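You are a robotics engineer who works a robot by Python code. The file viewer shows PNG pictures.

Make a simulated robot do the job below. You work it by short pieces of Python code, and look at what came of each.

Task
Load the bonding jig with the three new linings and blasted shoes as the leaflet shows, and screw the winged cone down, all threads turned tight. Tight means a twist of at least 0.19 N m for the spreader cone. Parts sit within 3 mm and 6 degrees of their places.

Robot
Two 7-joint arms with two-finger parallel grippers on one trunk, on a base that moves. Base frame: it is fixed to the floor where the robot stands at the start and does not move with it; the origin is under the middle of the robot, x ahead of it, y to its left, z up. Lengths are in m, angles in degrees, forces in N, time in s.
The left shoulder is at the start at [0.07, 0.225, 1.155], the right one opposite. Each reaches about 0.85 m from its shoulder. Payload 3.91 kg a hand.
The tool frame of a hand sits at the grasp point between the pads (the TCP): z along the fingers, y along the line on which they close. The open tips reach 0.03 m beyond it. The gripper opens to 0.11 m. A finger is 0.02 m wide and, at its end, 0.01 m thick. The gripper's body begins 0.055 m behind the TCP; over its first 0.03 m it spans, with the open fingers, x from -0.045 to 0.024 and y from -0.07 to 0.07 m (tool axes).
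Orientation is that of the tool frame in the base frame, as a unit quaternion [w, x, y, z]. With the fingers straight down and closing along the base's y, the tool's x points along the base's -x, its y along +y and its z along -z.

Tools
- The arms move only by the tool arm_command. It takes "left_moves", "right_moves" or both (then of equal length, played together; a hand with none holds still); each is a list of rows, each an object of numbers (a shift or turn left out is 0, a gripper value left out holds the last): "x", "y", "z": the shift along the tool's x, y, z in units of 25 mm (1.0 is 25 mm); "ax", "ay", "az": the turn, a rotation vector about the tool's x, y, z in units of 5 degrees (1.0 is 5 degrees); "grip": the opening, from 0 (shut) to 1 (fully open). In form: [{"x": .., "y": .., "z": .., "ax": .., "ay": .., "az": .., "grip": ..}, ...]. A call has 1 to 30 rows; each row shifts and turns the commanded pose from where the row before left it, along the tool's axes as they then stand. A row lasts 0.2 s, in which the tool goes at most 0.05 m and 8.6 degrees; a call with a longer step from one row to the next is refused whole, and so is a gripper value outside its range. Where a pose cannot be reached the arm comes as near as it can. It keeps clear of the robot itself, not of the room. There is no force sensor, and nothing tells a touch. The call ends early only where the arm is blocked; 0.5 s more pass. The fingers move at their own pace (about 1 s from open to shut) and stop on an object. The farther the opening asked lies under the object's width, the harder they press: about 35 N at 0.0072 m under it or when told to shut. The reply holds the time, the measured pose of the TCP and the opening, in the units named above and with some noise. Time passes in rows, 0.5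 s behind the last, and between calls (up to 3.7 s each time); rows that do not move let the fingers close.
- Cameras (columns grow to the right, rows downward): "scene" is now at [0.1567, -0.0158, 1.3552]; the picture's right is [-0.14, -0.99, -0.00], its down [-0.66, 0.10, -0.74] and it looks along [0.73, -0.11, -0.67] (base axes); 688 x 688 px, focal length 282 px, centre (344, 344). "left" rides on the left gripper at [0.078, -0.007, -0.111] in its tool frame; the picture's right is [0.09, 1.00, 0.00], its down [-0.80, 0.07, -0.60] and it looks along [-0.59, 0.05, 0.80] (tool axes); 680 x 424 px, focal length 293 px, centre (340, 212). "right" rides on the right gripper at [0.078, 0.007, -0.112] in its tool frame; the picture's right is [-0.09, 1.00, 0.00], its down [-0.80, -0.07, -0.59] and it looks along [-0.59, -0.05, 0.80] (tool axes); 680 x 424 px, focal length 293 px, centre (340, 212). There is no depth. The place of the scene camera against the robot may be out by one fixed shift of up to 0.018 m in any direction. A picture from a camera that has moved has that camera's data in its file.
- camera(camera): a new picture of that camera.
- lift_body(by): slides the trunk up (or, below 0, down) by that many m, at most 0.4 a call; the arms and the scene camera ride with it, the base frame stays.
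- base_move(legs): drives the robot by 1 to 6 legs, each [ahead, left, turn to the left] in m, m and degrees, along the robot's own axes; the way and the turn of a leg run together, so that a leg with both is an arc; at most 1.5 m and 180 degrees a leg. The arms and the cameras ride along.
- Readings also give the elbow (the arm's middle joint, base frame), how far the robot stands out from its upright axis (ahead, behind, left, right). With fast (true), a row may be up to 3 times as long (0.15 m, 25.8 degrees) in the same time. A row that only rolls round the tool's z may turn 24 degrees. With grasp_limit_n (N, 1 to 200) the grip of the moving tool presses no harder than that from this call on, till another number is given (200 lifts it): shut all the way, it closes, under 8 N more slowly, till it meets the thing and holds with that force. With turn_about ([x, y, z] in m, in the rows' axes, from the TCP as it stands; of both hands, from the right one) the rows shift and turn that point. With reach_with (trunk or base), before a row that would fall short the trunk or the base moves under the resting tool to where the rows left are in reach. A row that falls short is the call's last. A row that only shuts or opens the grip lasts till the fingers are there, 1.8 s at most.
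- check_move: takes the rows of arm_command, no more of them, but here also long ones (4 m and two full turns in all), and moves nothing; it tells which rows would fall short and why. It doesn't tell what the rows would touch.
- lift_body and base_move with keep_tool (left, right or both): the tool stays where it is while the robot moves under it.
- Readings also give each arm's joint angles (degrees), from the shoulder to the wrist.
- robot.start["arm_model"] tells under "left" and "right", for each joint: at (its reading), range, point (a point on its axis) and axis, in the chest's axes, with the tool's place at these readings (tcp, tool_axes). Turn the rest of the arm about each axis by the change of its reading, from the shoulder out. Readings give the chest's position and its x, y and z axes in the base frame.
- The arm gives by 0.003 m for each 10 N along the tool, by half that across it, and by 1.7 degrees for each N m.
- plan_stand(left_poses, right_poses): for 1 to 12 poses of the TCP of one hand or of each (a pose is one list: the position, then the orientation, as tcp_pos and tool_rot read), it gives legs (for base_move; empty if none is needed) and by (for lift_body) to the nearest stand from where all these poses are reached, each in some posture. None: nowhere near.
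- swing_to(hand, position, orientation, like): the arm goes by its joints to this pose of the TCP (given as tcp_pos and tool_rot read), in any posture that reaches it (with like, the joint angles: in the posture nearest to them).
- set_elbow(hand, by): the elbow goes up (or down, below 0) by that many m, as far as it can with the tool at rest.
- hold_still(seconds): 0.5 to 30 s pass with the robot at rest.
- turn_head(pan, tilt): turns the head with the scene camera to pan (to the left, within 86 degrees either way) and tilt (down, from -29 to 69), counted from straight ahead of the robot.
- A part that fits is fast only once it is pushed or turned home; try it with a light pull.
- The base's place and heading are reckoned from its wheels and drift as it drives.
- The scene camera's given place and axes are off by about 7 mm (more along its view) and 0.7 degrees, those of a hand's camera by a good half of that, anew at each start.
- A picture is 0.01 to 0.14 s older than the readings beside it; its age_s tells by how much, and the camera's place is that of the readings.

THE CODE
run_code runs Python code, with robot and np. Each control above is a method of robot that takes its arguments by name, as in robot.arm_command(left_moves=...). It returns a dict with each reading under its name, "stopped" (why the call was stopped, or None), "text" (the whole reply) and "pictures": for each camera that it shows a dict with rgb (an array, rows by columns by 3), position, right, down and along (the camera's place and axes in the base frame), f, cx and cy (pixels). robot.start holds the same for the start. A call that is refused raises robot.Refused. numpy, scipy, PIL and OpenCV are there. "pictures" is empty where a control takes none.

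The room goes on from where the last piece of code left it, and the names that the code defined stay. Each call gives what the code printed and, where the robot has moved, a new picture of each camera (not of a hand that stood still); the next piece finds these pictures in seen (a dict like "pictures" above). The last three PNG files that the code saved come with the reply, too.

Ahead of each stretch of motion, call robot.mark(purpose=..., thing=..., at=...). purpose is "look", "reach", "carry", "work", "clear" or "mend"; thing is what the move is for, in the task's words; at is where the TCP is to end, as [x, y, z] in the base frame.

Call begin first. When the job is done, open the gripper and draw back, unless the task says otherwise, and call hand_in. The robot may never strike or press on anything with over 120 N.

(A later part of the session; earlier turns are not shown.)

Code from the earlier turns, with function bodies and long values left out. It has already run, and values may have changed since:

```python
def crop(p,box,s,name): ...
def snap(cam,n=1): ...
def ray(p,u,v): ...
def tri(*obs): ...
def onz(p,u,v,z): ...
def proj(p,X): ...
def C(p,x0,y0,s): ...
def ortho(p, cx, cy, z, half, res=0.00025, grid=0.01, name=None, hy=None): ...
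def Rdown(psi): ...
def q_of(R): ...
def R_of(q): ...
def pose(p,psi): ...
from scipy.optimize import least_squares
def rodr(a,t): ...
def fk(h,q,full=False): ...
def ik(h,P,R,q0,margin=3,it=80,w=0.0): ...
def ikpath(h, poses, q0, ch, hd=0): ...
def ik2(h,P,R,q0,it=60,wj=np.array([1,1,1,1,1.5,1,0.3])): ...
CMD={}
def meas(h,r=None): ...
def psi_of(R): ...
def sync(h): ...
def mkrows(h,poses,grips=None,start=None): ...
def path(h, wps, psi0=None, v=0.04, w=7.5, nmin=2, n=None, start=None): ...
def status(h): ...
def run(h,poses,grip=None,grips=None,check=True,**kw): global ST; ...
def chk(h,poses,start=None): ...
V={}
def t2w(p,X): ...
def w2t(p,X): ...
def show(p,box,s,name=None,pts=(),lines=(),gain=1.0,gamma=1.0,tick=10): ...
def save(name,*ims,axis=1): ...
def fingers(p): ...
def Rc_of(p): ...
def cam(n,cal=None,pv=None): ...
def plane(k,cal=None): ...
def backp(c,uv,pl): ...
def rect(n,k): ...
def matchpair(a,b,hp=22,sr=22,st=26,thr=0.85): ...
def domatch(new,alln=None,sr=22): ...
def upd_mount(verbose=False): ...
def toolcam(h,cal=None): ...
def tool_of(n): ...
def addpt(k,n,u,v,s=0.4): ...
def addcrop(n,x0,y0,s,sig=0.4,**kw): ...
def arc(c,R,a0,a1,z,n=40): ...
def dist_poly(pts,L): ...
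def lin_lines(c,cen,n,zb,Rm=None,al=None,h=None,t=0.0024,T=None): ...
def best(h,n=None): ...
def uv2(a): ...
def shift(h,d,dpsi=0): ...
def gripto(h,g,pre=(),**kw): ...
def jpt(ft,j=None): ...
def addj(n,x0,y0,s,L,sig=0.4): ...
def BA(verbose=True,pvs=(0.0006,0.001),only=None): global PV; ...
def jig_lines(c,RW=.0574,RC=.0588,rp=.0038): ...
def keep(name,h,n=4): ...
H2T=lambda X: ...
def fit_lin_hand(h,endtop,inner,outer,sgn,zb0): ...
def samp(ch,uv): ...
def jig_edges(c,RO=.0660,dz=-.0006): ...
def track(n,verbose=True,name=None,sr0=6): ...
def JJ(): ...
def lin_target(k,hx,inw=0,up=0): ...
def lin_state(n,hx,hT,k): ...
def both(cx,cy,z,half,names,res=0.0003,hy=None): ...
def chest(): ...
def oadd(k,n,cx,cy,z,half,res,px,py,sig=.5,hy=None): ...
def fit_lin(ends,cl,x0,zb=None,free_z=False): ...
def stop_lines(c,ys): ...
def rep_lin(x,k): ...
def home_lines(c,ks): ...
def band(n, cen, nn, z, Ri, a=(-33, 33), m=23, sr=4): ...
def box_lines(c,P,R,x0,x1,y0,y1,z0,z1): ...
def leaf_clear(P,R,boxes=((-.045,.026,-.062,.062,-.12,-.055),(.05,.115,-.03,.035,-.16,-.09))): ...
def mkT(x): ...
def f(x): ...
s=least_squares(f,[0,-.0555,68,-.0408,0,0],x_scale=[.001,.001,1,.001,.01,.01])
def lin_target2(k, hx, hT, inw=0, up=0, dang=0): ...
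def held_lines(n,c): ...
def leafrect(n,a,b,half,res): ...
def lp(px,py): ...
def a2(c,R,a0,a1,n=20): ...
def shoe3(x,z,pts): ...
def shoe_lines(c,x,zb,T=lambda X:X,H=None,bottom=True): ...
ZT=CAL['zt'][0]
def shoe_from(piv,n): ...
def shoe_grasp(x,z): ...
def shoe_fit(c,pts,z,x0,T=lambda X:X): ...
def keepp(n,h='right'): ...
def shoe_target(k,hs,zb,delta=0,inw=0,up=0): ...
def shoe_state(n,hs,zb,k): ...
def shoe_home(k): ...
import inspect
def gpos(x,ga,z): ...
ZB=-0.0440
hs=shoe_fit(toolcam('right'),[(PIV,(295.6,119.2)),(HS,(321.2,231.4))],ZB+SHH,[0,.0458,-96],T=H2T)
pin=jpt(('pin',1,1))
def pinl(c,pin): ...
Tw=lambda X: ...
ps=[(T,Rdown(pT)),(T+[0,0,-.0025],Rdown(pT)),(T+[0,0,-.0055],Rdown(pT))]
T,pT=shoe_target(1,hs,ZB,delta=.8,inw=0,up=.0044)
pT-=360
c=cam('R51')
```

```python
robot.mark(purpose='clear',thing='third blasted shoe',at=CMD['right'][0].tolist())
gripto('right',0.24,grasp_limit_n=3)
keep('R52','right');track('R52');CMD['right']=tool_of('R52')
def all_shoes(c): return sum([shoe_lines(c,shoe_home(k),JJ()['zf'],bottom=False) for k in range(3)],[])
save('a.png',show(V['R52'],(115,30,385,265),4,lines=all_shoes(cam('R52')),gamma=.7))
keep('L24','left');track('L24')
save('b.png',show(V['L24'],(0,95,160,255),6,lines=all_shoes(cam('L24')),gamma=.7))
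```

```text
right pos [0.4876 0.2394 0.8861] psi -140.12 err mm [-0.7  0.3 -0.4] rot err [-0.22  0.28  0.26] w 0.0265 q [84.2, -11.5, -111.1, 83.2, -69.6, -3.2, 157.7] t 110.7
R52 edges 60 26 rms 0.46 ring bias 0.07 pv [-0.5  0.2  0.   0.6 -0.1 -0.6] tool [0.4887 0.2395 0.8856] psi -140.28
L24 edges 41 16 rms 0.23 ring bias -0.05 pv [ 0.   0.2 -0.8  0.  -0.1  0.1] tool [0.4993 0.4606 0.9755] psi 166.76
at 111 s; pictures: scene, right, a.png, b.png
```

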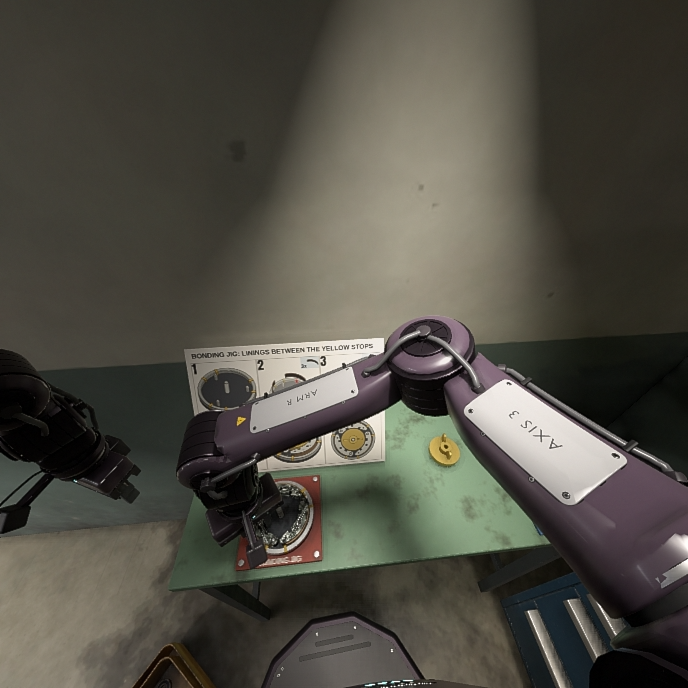

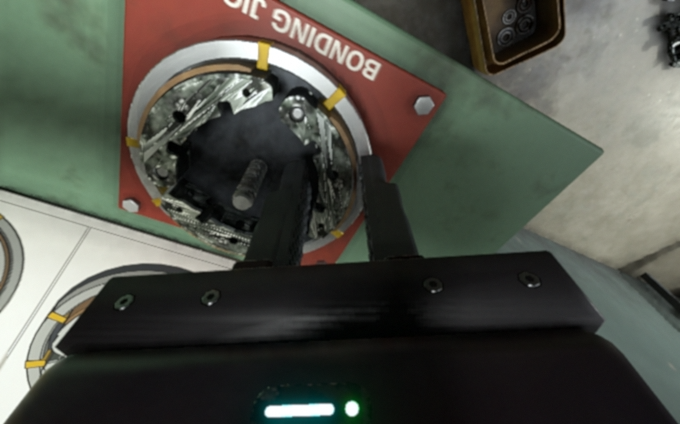

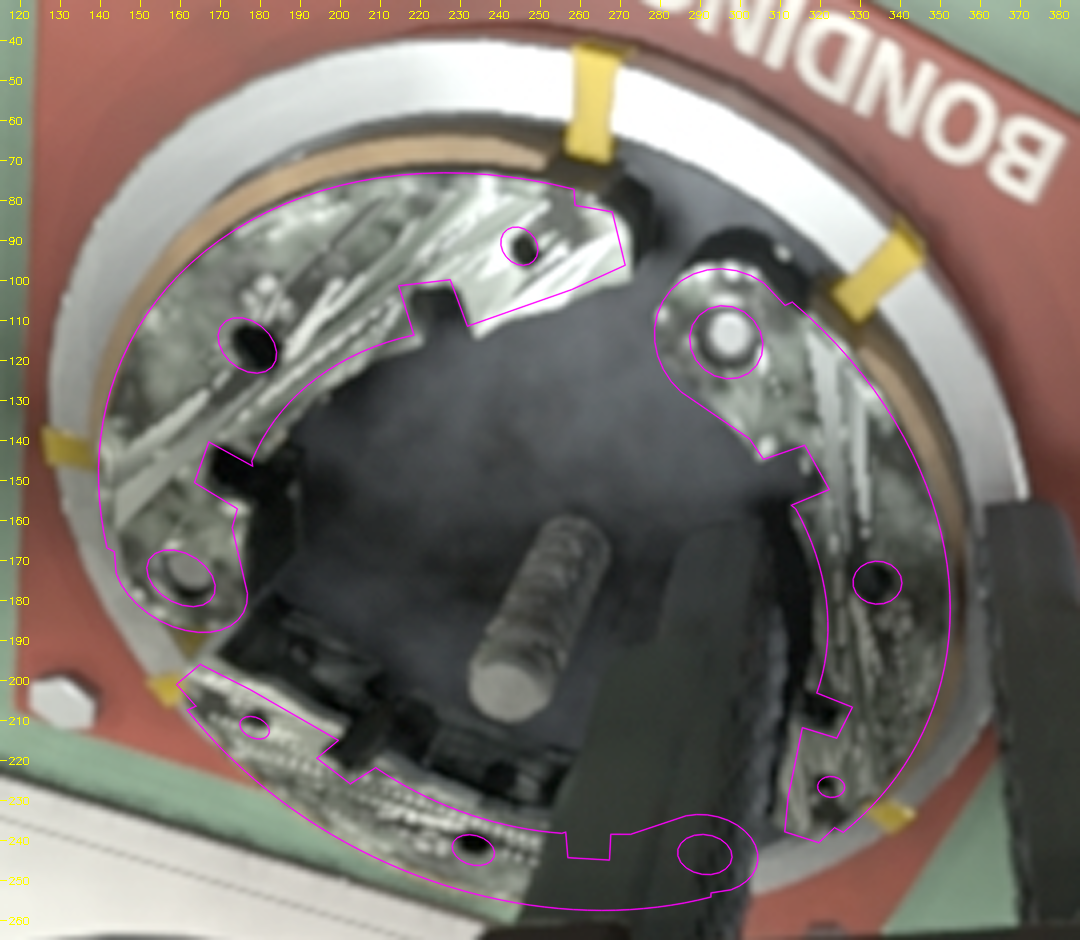

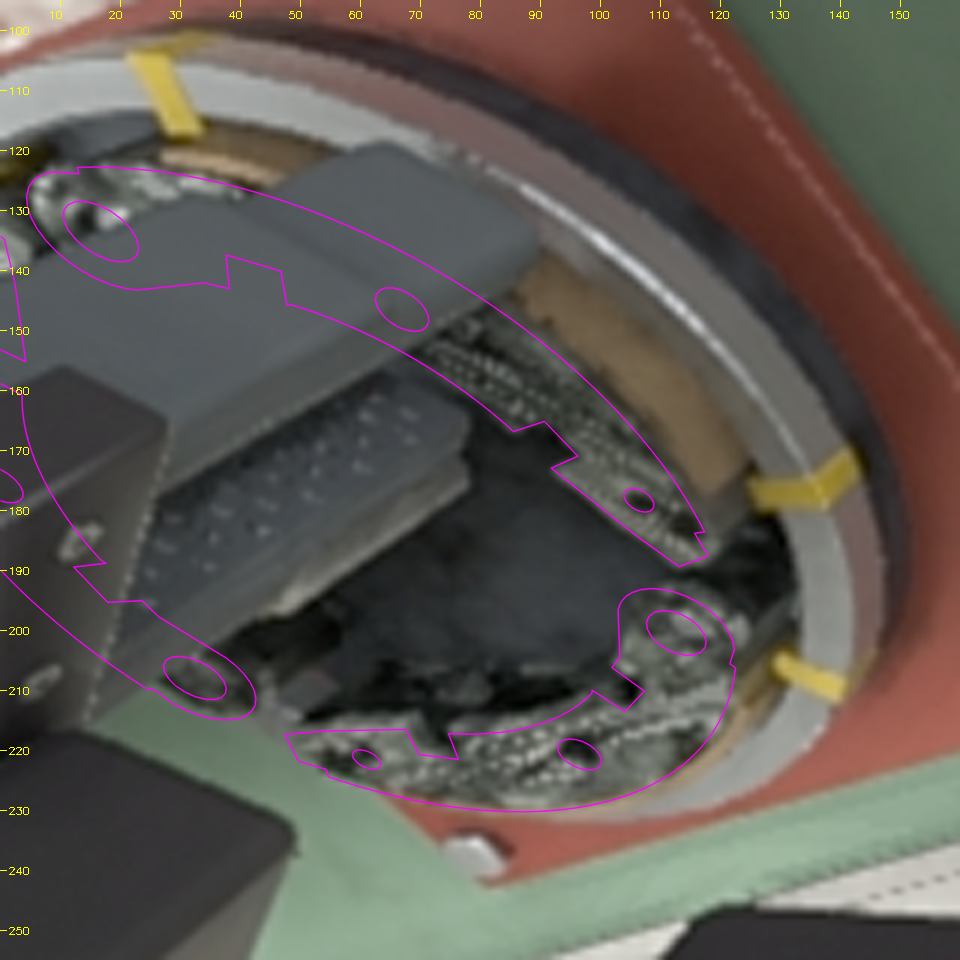

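```python
save('a.png',show(V['R45'],(425,35,620,230),5,gamma=1.2),)
save('b.png',show(V['R44'],(410,25,560,180),6,gamma=1.5),)
save('c.png',show(V['R36'],(505,60,665,195),4,gamma=1.3),show(V['R20'],(405,100,535,220),4.5,gamma=1.0))
```

```text
at 111 s; pictures: a.png, b.png, c.png
```

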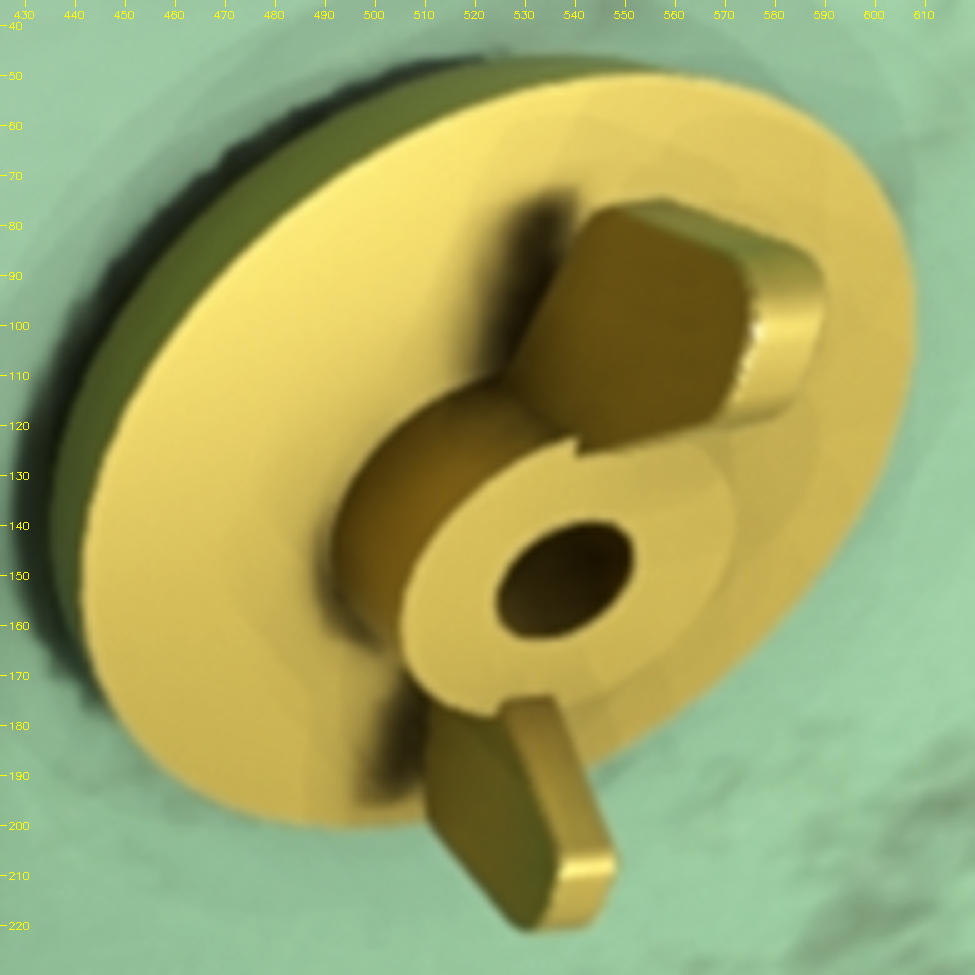

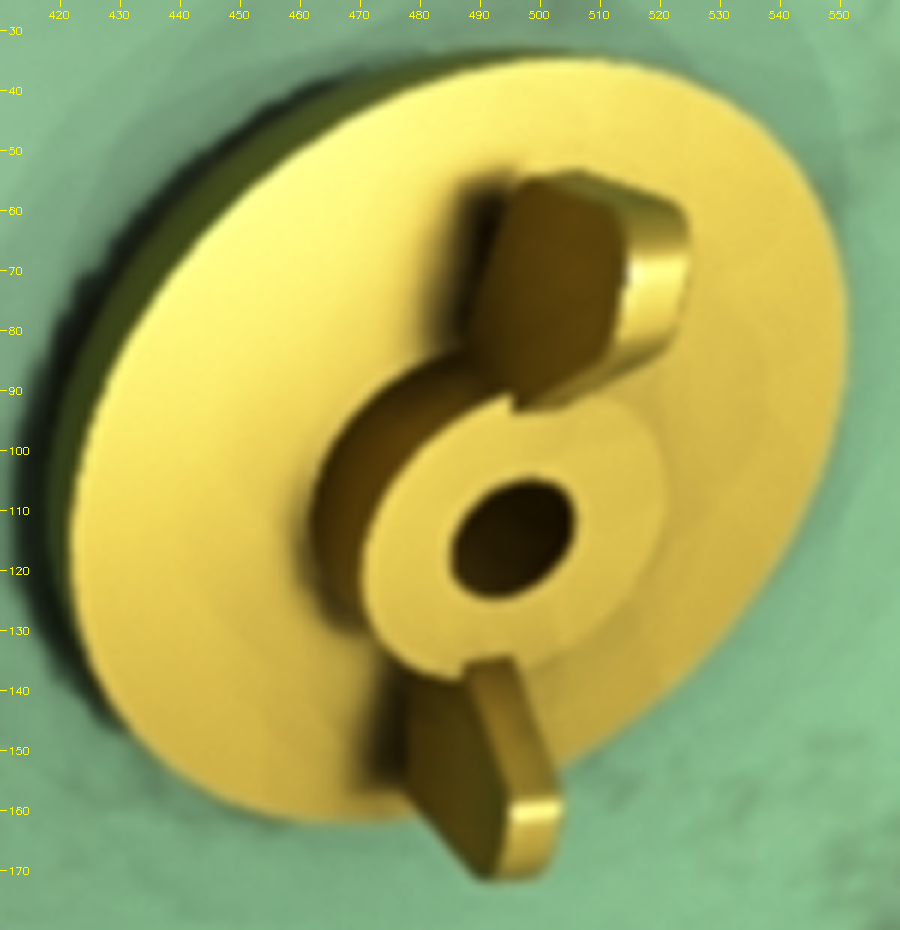

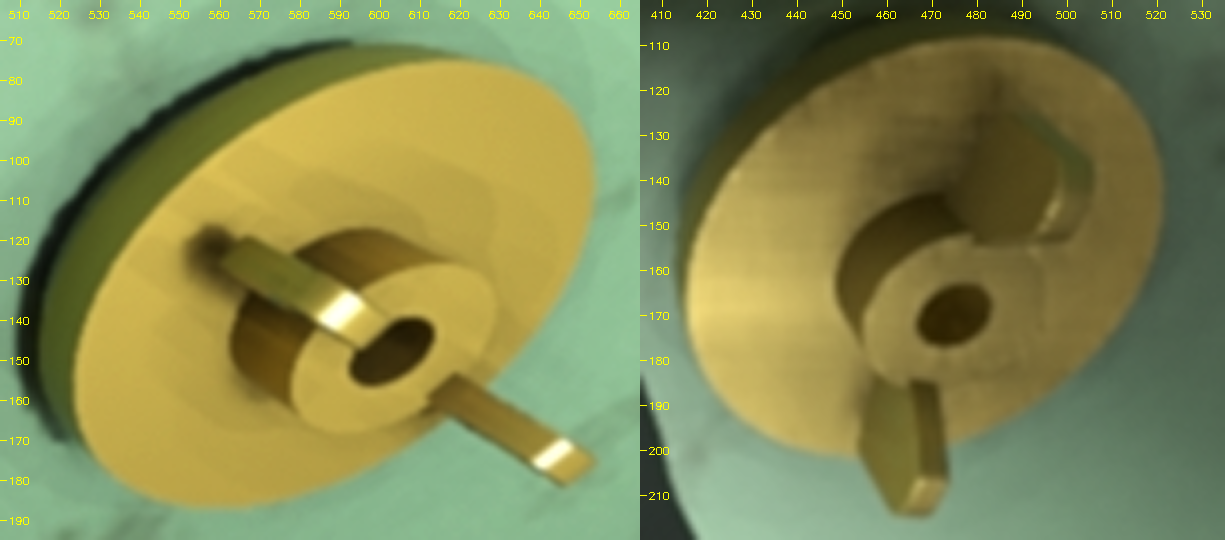

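```python
def cv_(o,s,pts,dx=0): return [(o[0]+(x-dx)/s,o[1]+y/s) for x,y in pts]
CO={}
CO['R45']={k:cv_((425,35),5,v) for k,v in dict(
 disc=[(82,590),(120,440),(200,305),(330,180),(500,95),(640,73),(780,103),(880,190),(915,320),(895,450),(820,590),(700,705),(340,828),(200,797),(115,710)],
 hole=[(497,600),(520,555),(570,525),(615,524),(634,560),(615,603),(570,633),(520,637)],
 hub=[(401,620),(430,540),(500,470),(560,440),(735,520),(420,685),(480,714)],
 hubb=[(331,545),(360,470),(420,410),(480,380)],
 bot=[(52,520),(90,370),(180,240),(300,135),(450,70),(560,56)]).items()}
CO['R44']={k:cv_((410,25),6,v) for k,v in dict(
 disc=[(70,540),(105,395),(200,245),(350,120),(560,58),(700,95),(800,185),(847,330),(815,490),(720,640),(590,750),(350,823),(200,785),(105,680)],
 hole=[(451,555),(475,505),(520,479),(560,485),(576,520),(555,570),(500,600),(462,588)],
 hub=[(362,570),(390,490),(450,425),(505,395),(668,480),(380,640),(440,678)],
 hubb=[(311,520),(340,440),(400,380),(450,353)]).items()}
CO['R36']={k:cv_((505,60),4,v) for k,v in dict(
 disc=[(74,385),(110,280),(200,175),(330,85),(450,60),(550,95),(594,180),(570,270),(230,508),(120,475)],
 hole=[(349,370),(370,335),(410,317),(434,335),(415,370),(375,386)],
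 hub=[(291,390),(305,345),(400,275),(460,265),(496,305),(345,433)],
 hubb=[(230,340),(250,290),(310,243),(360,228)],
 bot=[(41,340),(80,235),(170,135),(280,68),(380,45)]).items()}
CO['R20']={k:cv_((405,100),4.5,v,640) for k,v in dict(
 disc=[(686,295),(715,200),(800,110),(900,52),(990,37),(1090,70),(1162,200),(1130,320),(1020,420),(850,457),(740,405)],
 hole=[(917,320),(935,293),(965,284),(991,305),(975,338),(940,348)],
 hub=[(864,330),(890,275),(950,240)],hubb=[(836,280),(865,230),(920,197)]).items()}
names=list(CO)
def fcone(x):
    r=[]
    G=dict(disc=(x[2],x[3]),hole=(x[4],x[5]),hub=(x[6],x[5]),hubb=(x[6],x[7]),bot=(x[8],x[9]))
    for i,n in enumerate(names):
        c=cam(n);d=x[10+3*i:13+3*i];c['position']=c['position']+d
        for k,pts in CO[n].items():
            for uv in pts: r.append((np.linalg.norm(onz(c,uv,G[k][1])[:2]-x[:2])-G[k][0])/.0003)
        r+=list(d/.0007)
    r.append((x[9]-ZT)/.003)
    return np.array(r)
s=least_squares(fcone,np.r_[.685,-.155,.038,.835,.005,.85,.013,.835,.033,.819,np.zeros(12)],x_scale=.001)
CN=s.x;print('c',CN[:2],'disc r,z',CN[2:4],'hole r, z',CN[4:6],'hub r',CN[6],'hubb z',CN[7],'bot r,z',CN[8:10],'rms',np.sqrt(np.mean(s.fun**2)));print((CN[10:]*1000).round(1).reshape(-1,3))
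def camc(n):
    c=cam(n)
    if n in names: i=names.index(n);c['position']=c['position']+CN[10+3*i:13+3*i]
    return c
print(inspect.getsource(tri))
```

```text
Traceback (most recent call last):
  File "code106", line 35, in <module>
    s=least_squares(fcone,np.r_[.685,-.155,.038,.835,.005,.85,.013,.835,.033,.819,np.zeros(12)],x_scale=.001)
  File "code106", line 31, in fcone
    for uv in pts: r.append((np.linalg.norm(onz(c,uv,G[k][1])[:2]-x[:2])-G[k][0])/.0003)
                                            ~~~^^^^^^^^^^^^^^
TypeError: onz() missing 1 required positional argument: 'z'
at 111 s; pictures: none, as the robot has not moved
```

```python
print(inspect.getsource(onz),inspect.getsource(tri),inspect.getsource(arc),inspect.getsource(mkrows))
def fcone(x):
    r=[]
    G=dict(disc=(x[2],x[3]),hole=(x[4],x[5]),hub=(x[6],x[5]),hubb=(x[6],x[7]),bot=(x[8],x[9]))
    for i,n in enumerate(names):
        c=cam(n);d=x[10+3*i:13+3*i];c['position']=c['position']+d
        for k,pts in CO[n].items():
            for uv in pts: r.append((np.linalg.norm(onz(c,*uv,G[k][1])[:2]-x[:2])-G[k][0])/.0003)
        r+=list(d/.0007)
    r.append((x[9]-ZT)/.003)
    return np.array(r)
s=least_squares(fcone,np.r_[.685,-.155,.038,.835,.005,.85,.013,.835,.033,.819,np.zeros(12)],x_scale=.001)
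CN=s.x;print('c',CN[:2],'disc r,z',CN[2:4],'hole r, z',CN[4:6],'hub r',CN[6],'hubb z',CN[7],'bot r,z',CN[8:10],'rms',np.sqrt(np.mean(s.fun**2)));print((CN[10:]*1000).round(1).reshape(-1,3))
def camc(n):
    c=cam(n)
    if n in names: i=names.index(n);c['position']=c['position']+CN[10+3*i:13+3*i]
    return c
```

```text
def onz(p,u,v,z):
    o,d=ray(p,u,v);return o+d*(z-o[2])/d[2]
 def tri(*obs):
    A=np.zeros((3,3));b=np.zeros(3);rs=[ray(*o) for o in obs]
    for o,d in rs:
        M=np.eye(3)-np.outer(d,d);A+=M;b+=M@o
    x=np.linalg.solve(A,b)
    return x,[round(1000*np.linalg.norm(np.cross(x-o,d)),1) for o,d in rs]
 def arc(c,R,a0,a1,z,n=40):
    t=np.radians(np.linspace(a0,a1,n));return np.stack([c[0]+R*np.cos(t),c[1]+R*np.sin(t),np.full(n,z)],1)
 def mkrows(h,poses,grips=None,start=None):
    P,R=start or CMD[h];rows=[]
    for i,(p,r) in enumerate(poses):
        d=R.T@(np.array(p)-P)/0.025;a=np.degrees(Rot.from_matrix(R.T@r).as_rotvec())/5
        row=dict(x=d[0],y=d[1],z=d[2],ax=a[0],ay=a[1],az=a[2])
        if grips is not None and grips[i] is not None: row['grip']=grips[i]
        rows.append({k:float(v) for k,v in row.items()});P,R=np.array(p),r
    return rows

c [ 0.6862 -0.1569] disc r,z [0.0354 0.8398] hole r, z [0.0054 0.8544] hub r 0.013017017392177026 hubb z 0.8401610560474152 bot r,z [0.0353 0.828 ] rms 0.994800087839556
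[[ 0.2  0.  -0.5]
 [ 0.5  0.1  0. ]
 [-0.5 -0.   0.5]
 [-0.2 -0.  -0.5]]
at 111 s; pictures: none, as the robot has not moved
```

```python
C0=CN[:2];zh=CN[5]
for n,o,s_,pts in [('R45',(425,35),5,[(578,456),(500,703),(553,695)]),('R44',(410,25),6,[(513,412),(562,411),(466,664),(513,656)]),('R36',(505,60),4,[(428,398),(456,374)])]:
    for uv in cv_(o,s_,pts):
        X=onz(camc(n),*uv,zh+.0005)[:2]-C0;print(n,(X*1000).round(1),np.degrees(np.arctan2(X[1],X[0])).round(1))
# far wing highlight centres, near wing highlight centres
for a,b,c_ in [((588,868),(535,810),(553,457)),((790,330),(658,272),(342,310))]:
    X,e=tri((camc('R45'),*cv_((425,35),5,[a])[0]),(camc('R44'),*cv_((410,25),6,[b])[0]),(camc('R36'),*cv_((505,60),4,[c_])[0]))
    d=X[:2]-C0;print(X,e,np.linalg.norm(d),np.degrees(np.arctan2(d[1],d[0])))
```

```text
R45 [-11.1  -3.2] -164.0
R45 [11.2 -2. ] -10.2
R45 [10.6  2.4] 12.6
R44 [-11.3  -3.1] -164.7
R44 [-11.2   1.1] 174.4
R44 [11.3 -1.5] -7.6
R44 [10.7  2.7] 14.0
R36 [11.2 -1.3] -6.8
R36 [10.9  2.9] 15.1
[ 0.7058 -0.1557  0.8685] [np.float64(0.1), np.float64(0.1), np.float64(0.0)] 0.019608799042986177 3.467592469945134
[ 0.6617 -0.158   0.8674] [np.float64(0.4), np.float64(0.1), np.float64(0.5)] 0.02457951253850799 -177.2895758659175
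at 111 s; pictures: none, as the robot has not moved
```

```python
WA=3.7;e=np.r_[uv2(WA),0];nn=np.r_[uv2(WA+90),0]
def onwing(c,uv,side=-1):
    o,d=ray(c,*uv);P0=np.r_[C0,0]+side*.00215*nn;X=o+d*((P0-o)@nn)/(d@nn);return (X-P0)@e*1000,(X[2]-ZT)*1000
for p in [(578,456),(650,440),(725,420),(745,380),(757,320),(745,275),(725,252),(680,228),(620,205),(590,215),(550,290),(510,375)]:
    print(p,np.round(onwing(camc('R45'),cv_((425,35),5,[p])[0]),1))
for p in [(500,703),(560,860),(556,890),(540,927),(520,930),(428,820),(425,760)]:
    print(p,np.round(onwing(camc('R45'),cv_((425,35),5,[p])[0]),1))
print([ (n,tool_of(n)[0].round(2)) for n in V if n[0]=='L' and n in ('L0','L1','L2','L3','L4')])
save('a.png',show(V['R35'],(430,90,680,350),4,gamma=1.0))
save('b.png',show(V['S3'],(180,330,390,480),6,gamma=1.0))
```

```text
(578, 456) [-11.1  35.8]
(650, 440) [-15.1  43.2]
(725, 420) [-18.9  49.8]
(745, 380) [-21.8  50.3]
(757, 320) [-25.4  49.4]
(745, 275) [-27.7  47. ]
(725, 252) [-28.5  44.4]
(680, 228) [-28.8  39.2]
(620, 205) [-28.8  31.9]
(590, 215) [-27.4  28.7]
(550, 290) [-21.2  26.3]
(510, 375) [-13.7  24. ]
(500, 703) [11.6 35.4]
(560, 860) [18.9 49. ]
(556, 890) [21.5 49.8]
(540, 927) [25.8 49.5]
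(520, 930) [27.9 47.3]
(428, 820) [27.9 29.9]
(425, 760) [22.9 26.8]
[('L2', array([0.51, 0.18, 1.  ])), ('L3', array([0.54, 0.04, 0.92])), ('L0', array([0.5 , 0.11, 1.17])), ('L1', array([0.64, 0.26, 1.3 ])), ('L4', array([0.55, 0.04, 0.86]))]
at 111 s; pictures: a.png, b.png
```

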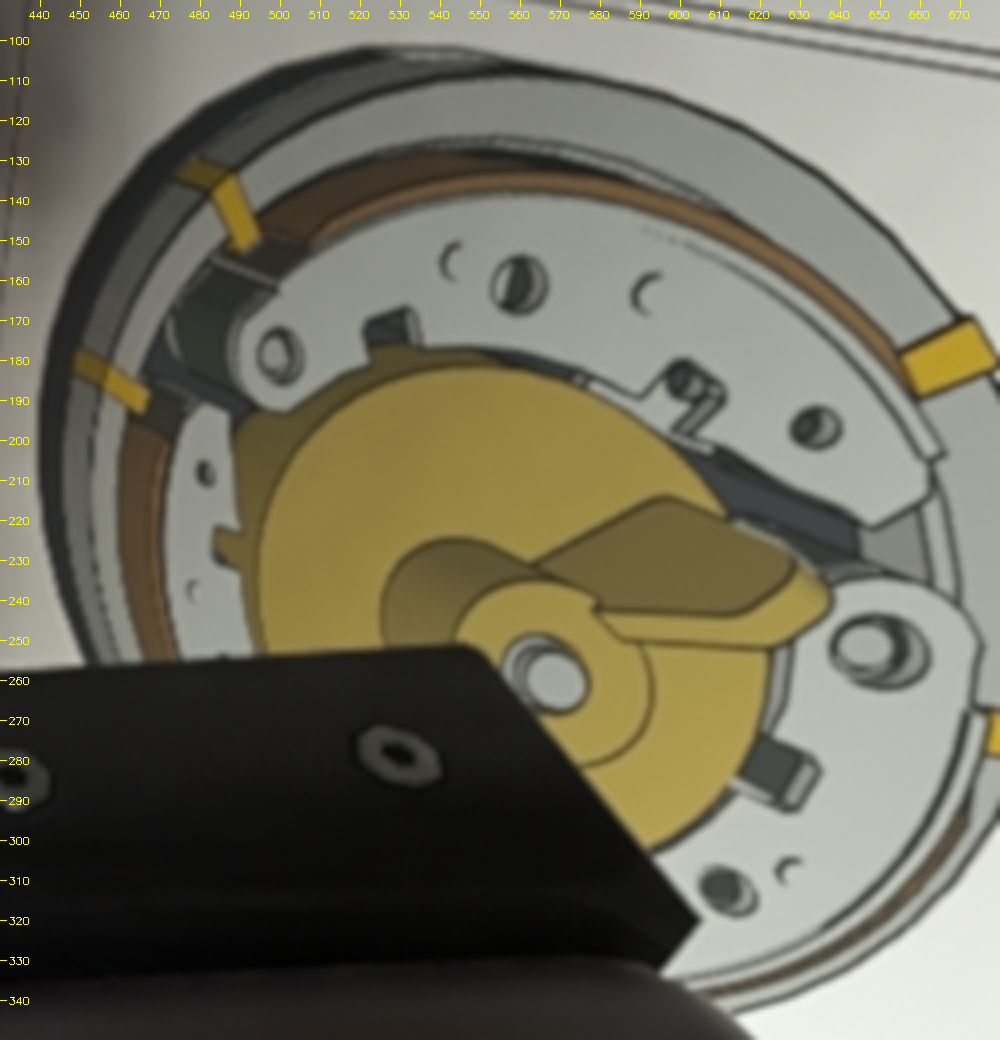

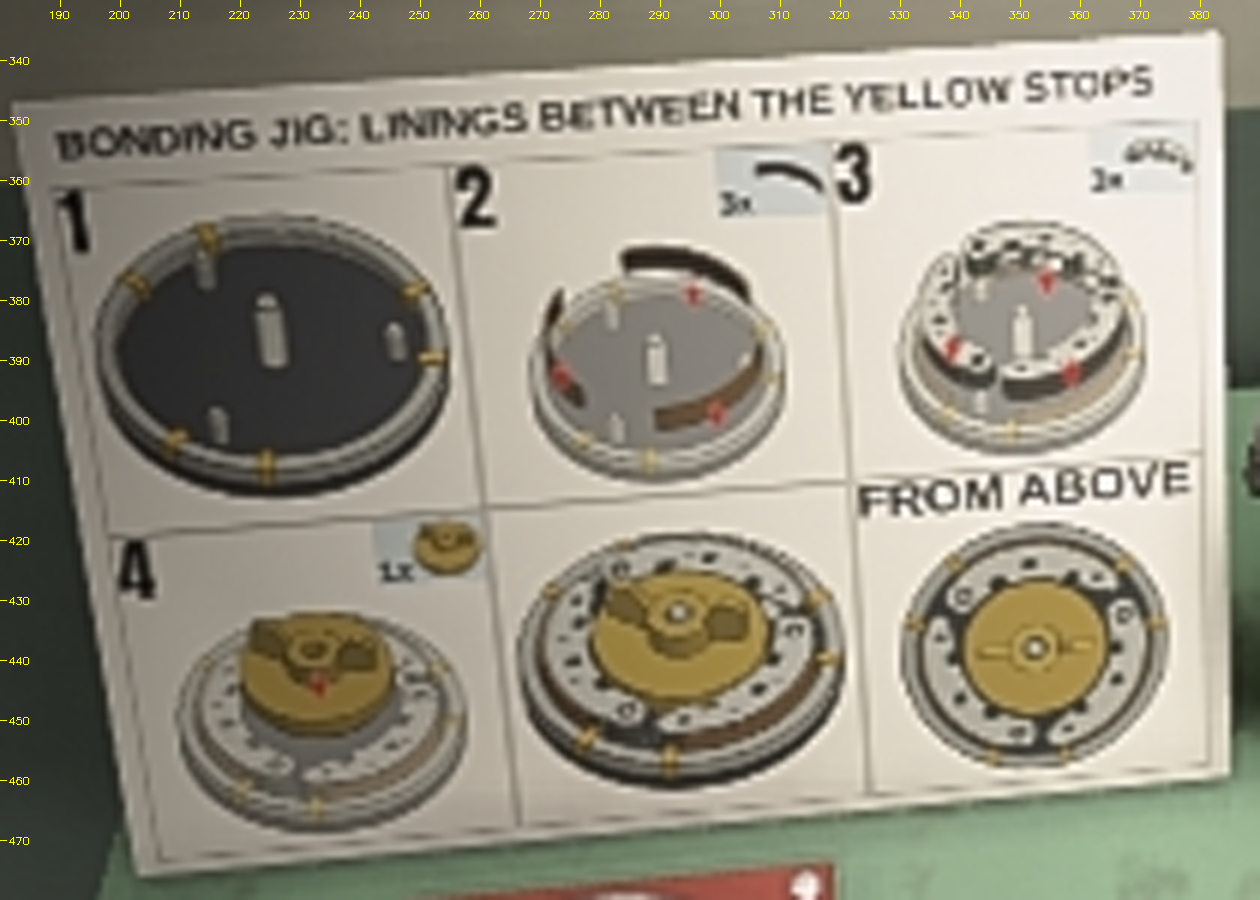

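```python
WP=np.array([(11.1,35.8),(18.9,49.8),(22,50.3),(25.4,49.4),(27.7,47),(28.5,44),(28.5,31.9),(27.4,28.7),(13,24)])/1000
def cone_lines(c,x,zb,T=lambda X:X,bottom=False):
    # x=(cx,cy,wing heading), zb=height of its underside
    L=[proj(c,T(arc(x,.0354,0,360,zb+.0212,90))),proj(c,T(arc(x,.013,0,360,zb+.0357,50))),proj(c,T(arc(x,.0054,0,360,zb+.0357)))]
    if bottom:L+=[(proj(c,T(arc(x,.0354,0,360,zb+.0093,90))),(0,255,255))]
    for a in(0,180):
        for s_ in(-1,1):
            L.append((proj(c,T(np.c_[np.asarray(x[:2])+np.outer(WP[:,0],uv2(x[2]+a))+s_*.00215*uv2(x[2]+90),zb+WP[:,1]])),(255,0,0)))
    return L
XC=np.r_[C0,WA]
gK=np.r_[C0,.876];pK=WA-90
P0=CMD['right'][0]
ps=path('right',[(P0+[0,0,.028],-140),(P0+[.015,-.05,.052],-133),(np.array([.575,-.04,.945]),-105),(gK+[-.03,.025,.062],pK-3),(gK+[0,0,.042],pK)],v=.042,w=7.8)
print(len(ps),min(min(leaf_clear(*p)) for p in ps))
chk('right',ps)
robot.mark(purpose='reach',thing='winged cone',at=gK.tolist())
g=[None]*len(ps);g[4]=0.70
run('right',ps,grips=g,grasp_limit_n=35)
c=keepp('R53')
save('a.png',show(V['R53'],(220,40,460,280),4,lines=cone_lines(c,XC,ZT)))
```

```text
13 83.1
13 rows: every row is in reach
right pos [ 0.6895 -0.1579  0.9175] psi -86.19 err mm [ 3.3 -1.  -0.5] rot err [0.24 0.09 0.11] w 0.0767 q [101.1, 56.0, -125.9, 100.4, -62.3, 1.5, 51.6] t 114.3
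R53 [ 0.6898 -0.1583  0.9175] psi -86.25
at 114 s; pictures: scene, right, a.png
```

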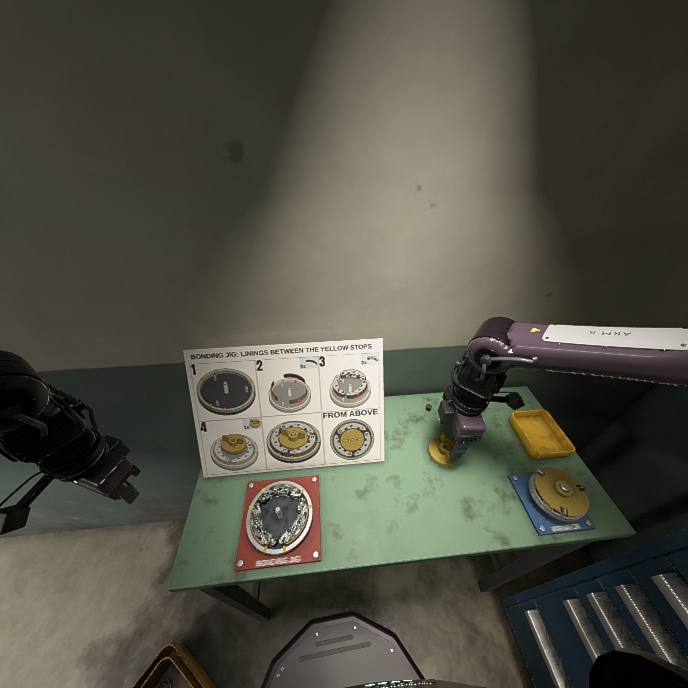

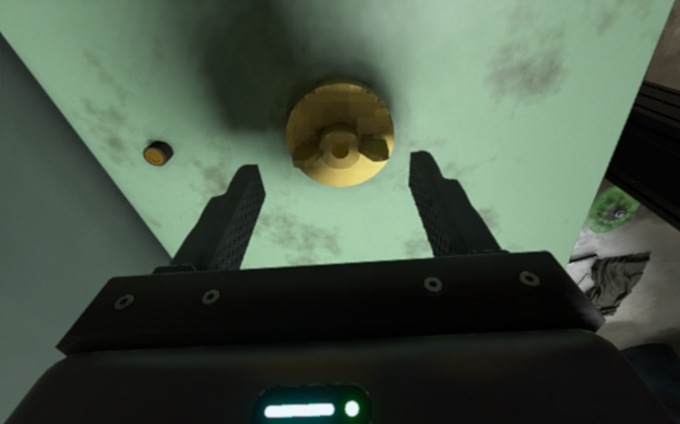

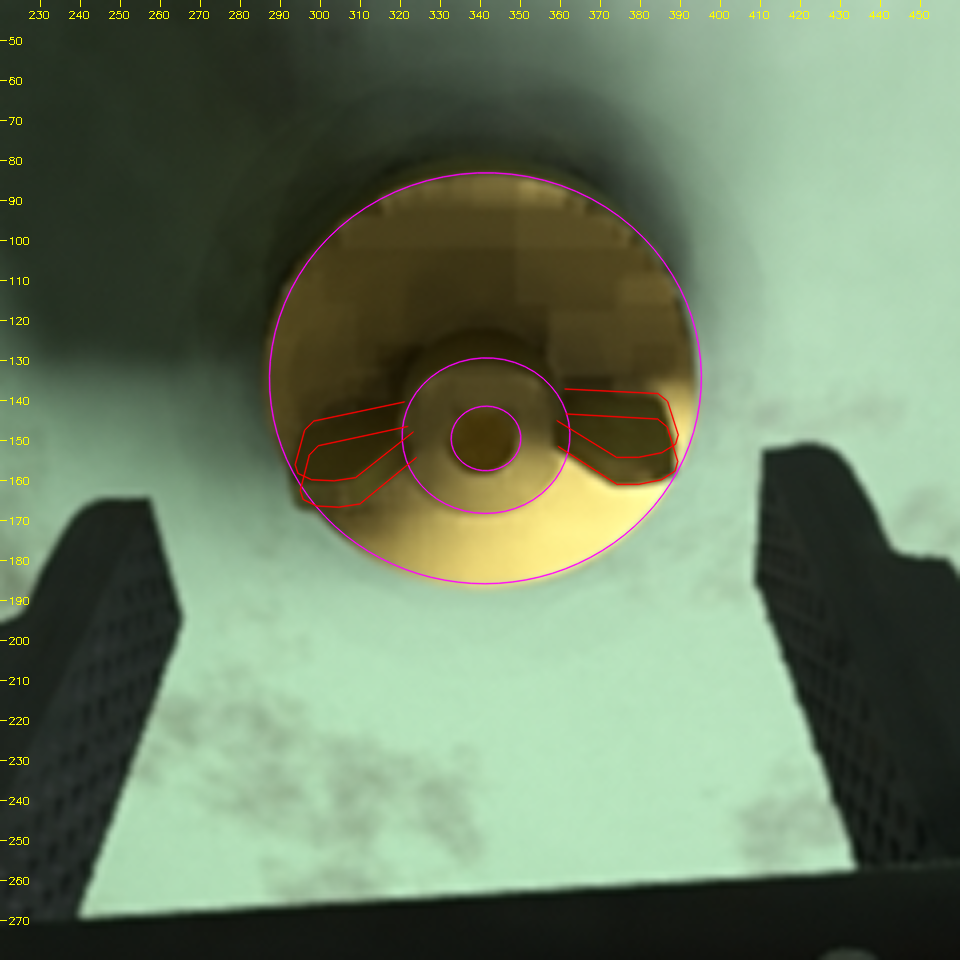

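```python
X=onz(c,340.5,150.2,ZT+.0357);print(X,C0)
gK=np.r_[(X[:2]*2+C0)/3,.876]
CMD['right']=tool_of('R53')
run('right',path('right',[(gK,pK)],v=.016),grip=0.62)
c=keepp('R54')
save('a.png',show(V['R54'],(240,80,440,280),5,lines=cone_lines(c,np.r_[gK[:2],WA],ZT)+[(proj(toolcam('right'),np.array([[0,0,z] for z in np.linspace(0,.05,10)])),(0,255,0))],gamma=.8))
```

```text
[ 0.6868 -0.1566  0.8544] [ 0.6862 -0.1569]
right pos [ 0.6855 -0.1559  0.8777] psi -86.35 err mm [-1.1  0.8  1.7] rot err [-0.25  0.24 -0.05] w 0.0687 q [93.0, 54.3, -123.2, 97.2, -59.5, -2.1, 50.5] t 115.5
R54 [ 0.6845 -0.1556  0.8769] psi -86.31
at 115 s; pictures: scene, right, a.png
```

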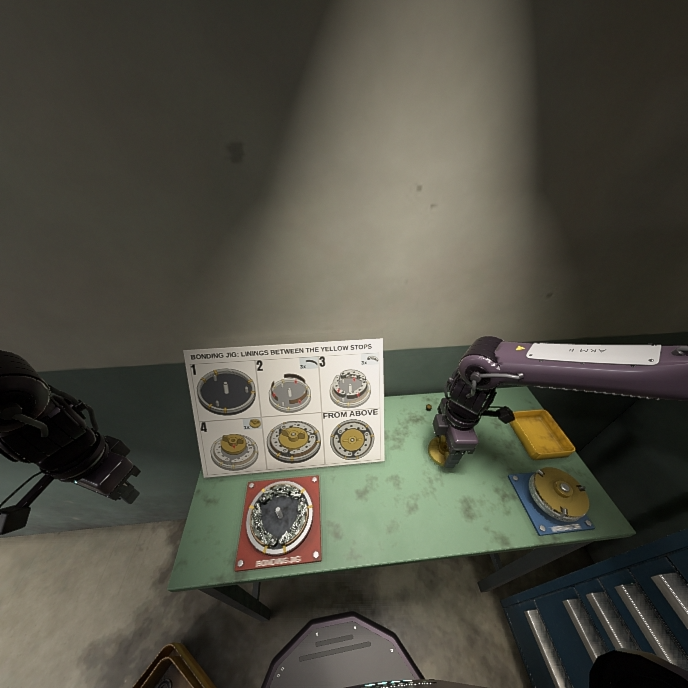

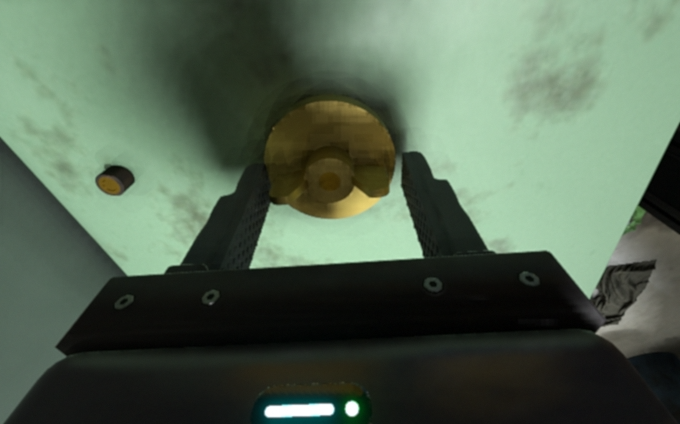

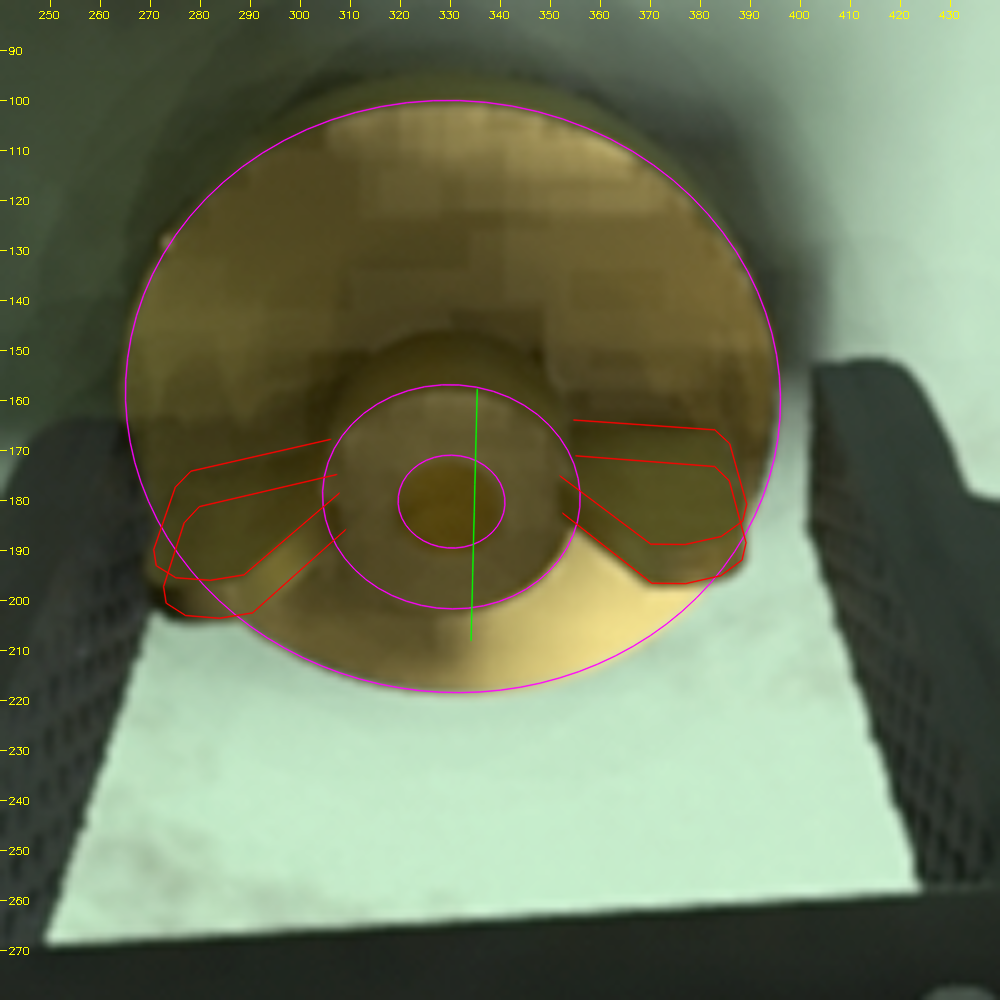

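```python
X=onz(c,329.8,181.0,ZT+.0357);P,R=tool_of('R54');print(X,(X-P)*1000)
CMD['right']=(P,R)
d=(X-P)[:2]*.8
gripto('right',0.0,pre=[(P+np.r_[d,-.0004],Rdown(pK))],grasp_limit_n=35)
c=keepp('R55')
ZK=ZT-tool_of('R55')[0][2];print(ZK)
save('a.png',show(V['R55'],(240,80,440,280),5,lines=cone_lines(toolcam('right'),[0,0,90],ZK,T=H2T),gamma=.7))
```

```text
[ 0.6869 -0.1564  0.8544] [  2.4102  -0.8348 -22.5318]
right pos [ 0.6861 -0.157   0.8761] psi -86.27 err mm [-0.3 -0.7 -0.4] rot err [ 0.01 -0.16  0.03] w 0.0576 q [92.8, 54.6, -123.1, 97.0, -58.9, -2.2, 50.1] t 116.7
R55 [ 0.6859 -0.157   0.8758] psi -86.34
-0.05708577729612385
at 117 s; pictures: scene, right, a.png
```

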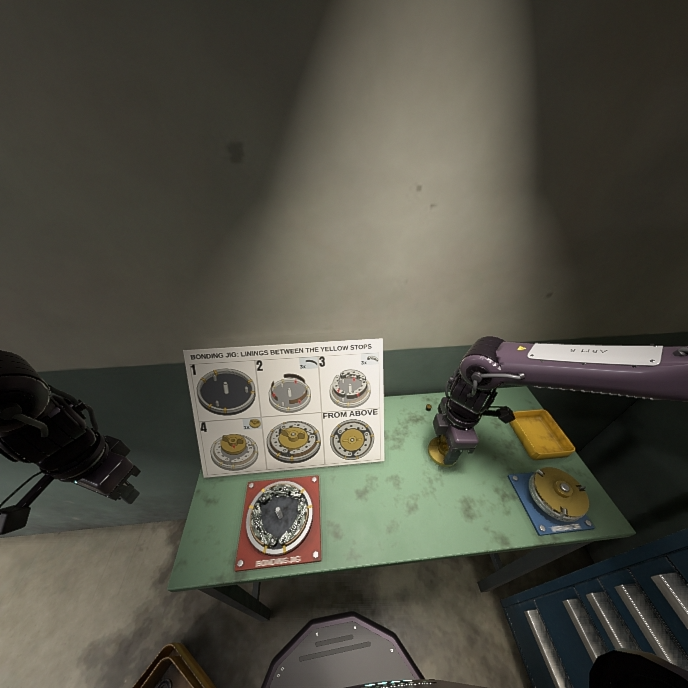

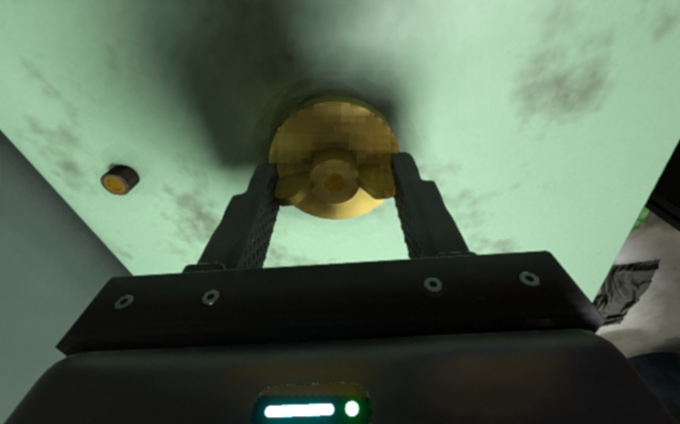

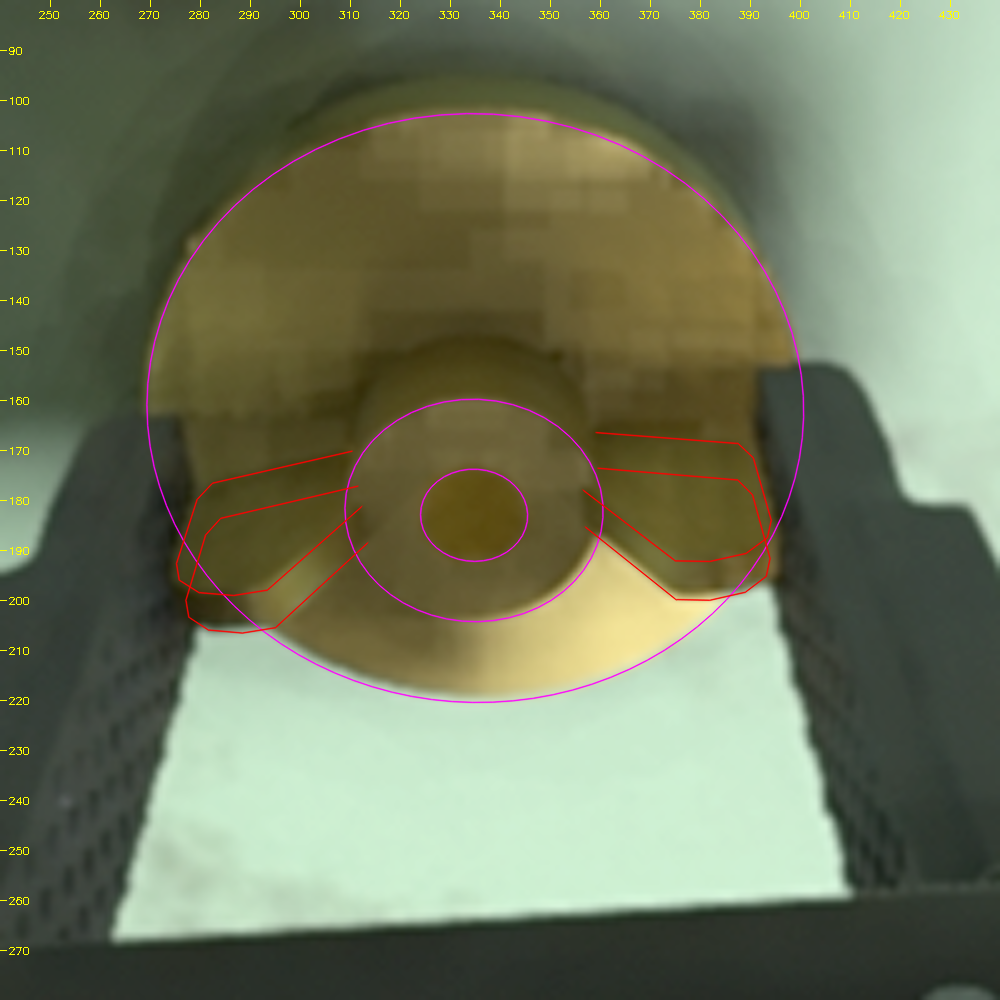

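```python
ZK=-0.0573;hk=np.array([.0003,0,90.])
J=JJ();JC=np.array([J['x'],J['y']])
def cone_target(psi,under):
    return np.r_[JC-rodr([0,0,1],np.radians(psi))[:2,:2]@hk[:2],under-ZK]
def cone_state(n):
    P,R=tool_of(n);B=H2T(np.array([[hk[0],hk[1],ZK]]))[0]@R.T+P
    print('bore-stud mm',((B[:2]-JC)*1000).round(2),'underside z %.4f'%B[2],'over floor %.1f'%((B[2]-J['zf'])*1000),'tilt',np.degrees(R[:2,2]).round(2));return B
PS0=45.
T=cone_target(PS0,J['zst']+.007)
CMD['right']=tool_of('R55');P0=CMD['right'][0]
ps=path('right',[(P0+[0,0,.025],-86.3),(P0+[-.03,.025,.062],-68),(np.array([.575,.01,.955]),-18),(T+[.008,-.035,.018],PS0-9),(T,PS0)],v=.038,w=7.8)
print(len(ps),min(min(leaf_clear(*p)) for p in ps),T)
chk('right',ps)
chk('right',ps+[(cone_target(a,J['zf']+.002),Rdown(a)) for a in (45,-45,-135)])
print([leaf_clear(cone_target(a,J['zf']),Rdown(a)) for a in range(45,-136,-30)])
```

```text
21 75.3 [0.5183 0.2048 0.9387]
21 rows: every row is in reach
24 rows: every row is in reach
[[np.float64(99.7), np.float64(68.0)], [np.float64(121.7), np.float64(64.7)], [np.float64(106.5), np.float64(65.3)], [np.float64(92.4), np.float64(87.6)], [np.float64(93.4), np.float64(131.1)], [np.float64(83.9), np.float64(160.7)], [np.float64(85.9), np.float64(186.5)]]
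at 117 s; pictures: scene
```

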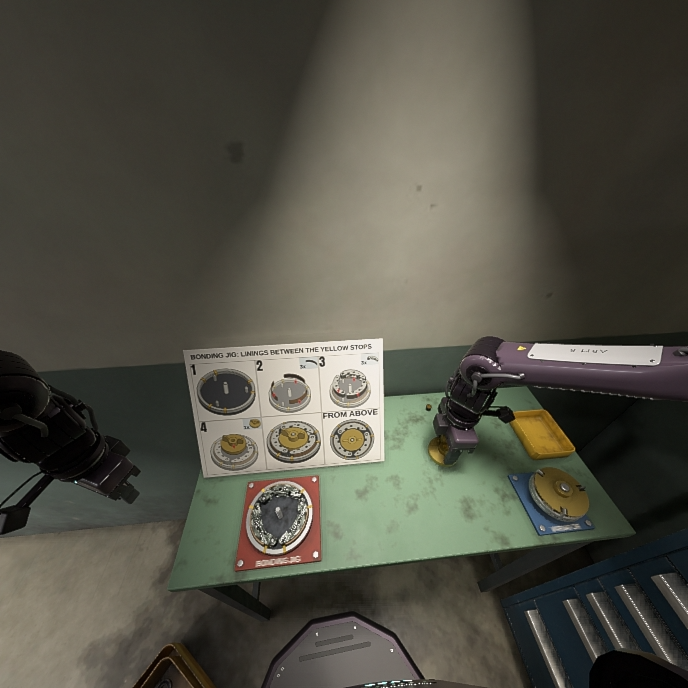

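```python
robot.mark(purpose='carry',thing='winged cone',at=cone_target(PS0,J['zf']+.006).tolist())
run('right',ps)
keep('R56','right');track('R56');cone_state('R56')
keep('L25','left');track('L25')
c=cam('R56');P,R=tool_of('R56');Tw=lambda X:H2T(X)@R.T+P
save('a.png',show(V['R56'],(220,20,460,260),4,lines=cone_lines(toolcam('right'),hk,ZK,T=H2T)+jig_lines(c)[:6],gamma=.7))
save('b.png',show(V['L25'],(0,95,170,265),6,lines=cone_lines(cam('L25'),hk,ZK,T=Tw,bottom=True),gamma=.7))
```

```text
right pos [0.5173 0.2059 0.9403] psi 45.03 err mm [-1.   1.1  1.6] rot err [ 0.51 -0.04  0.03] w 0.0576 q [100.2, -5.4, -115.1, 95.7, -62.6, 7.2, -22.0] t 121.4
R56 edges 63 30 rms 0.58 ring bias 0.44 pv [ 1.6  1.1  1.6  0.2  0.1 -0.5] tool [0.5177 0.207  0.9395] psi 45.00
bore-stud mm [-0.67  2.52] underside z 0.8822 over floor 44.1 tilt [-0.06  0.35]
L25 edges 43 15 rms 0.23 ring bias 0.03 pv [-0.6  0.4 -1.8  0.5  0.1  0.2] tool [0.4994 0.4602 0.9755] psi 166.81
at 121 s; pictures: scene, right, a.png, b.png
```

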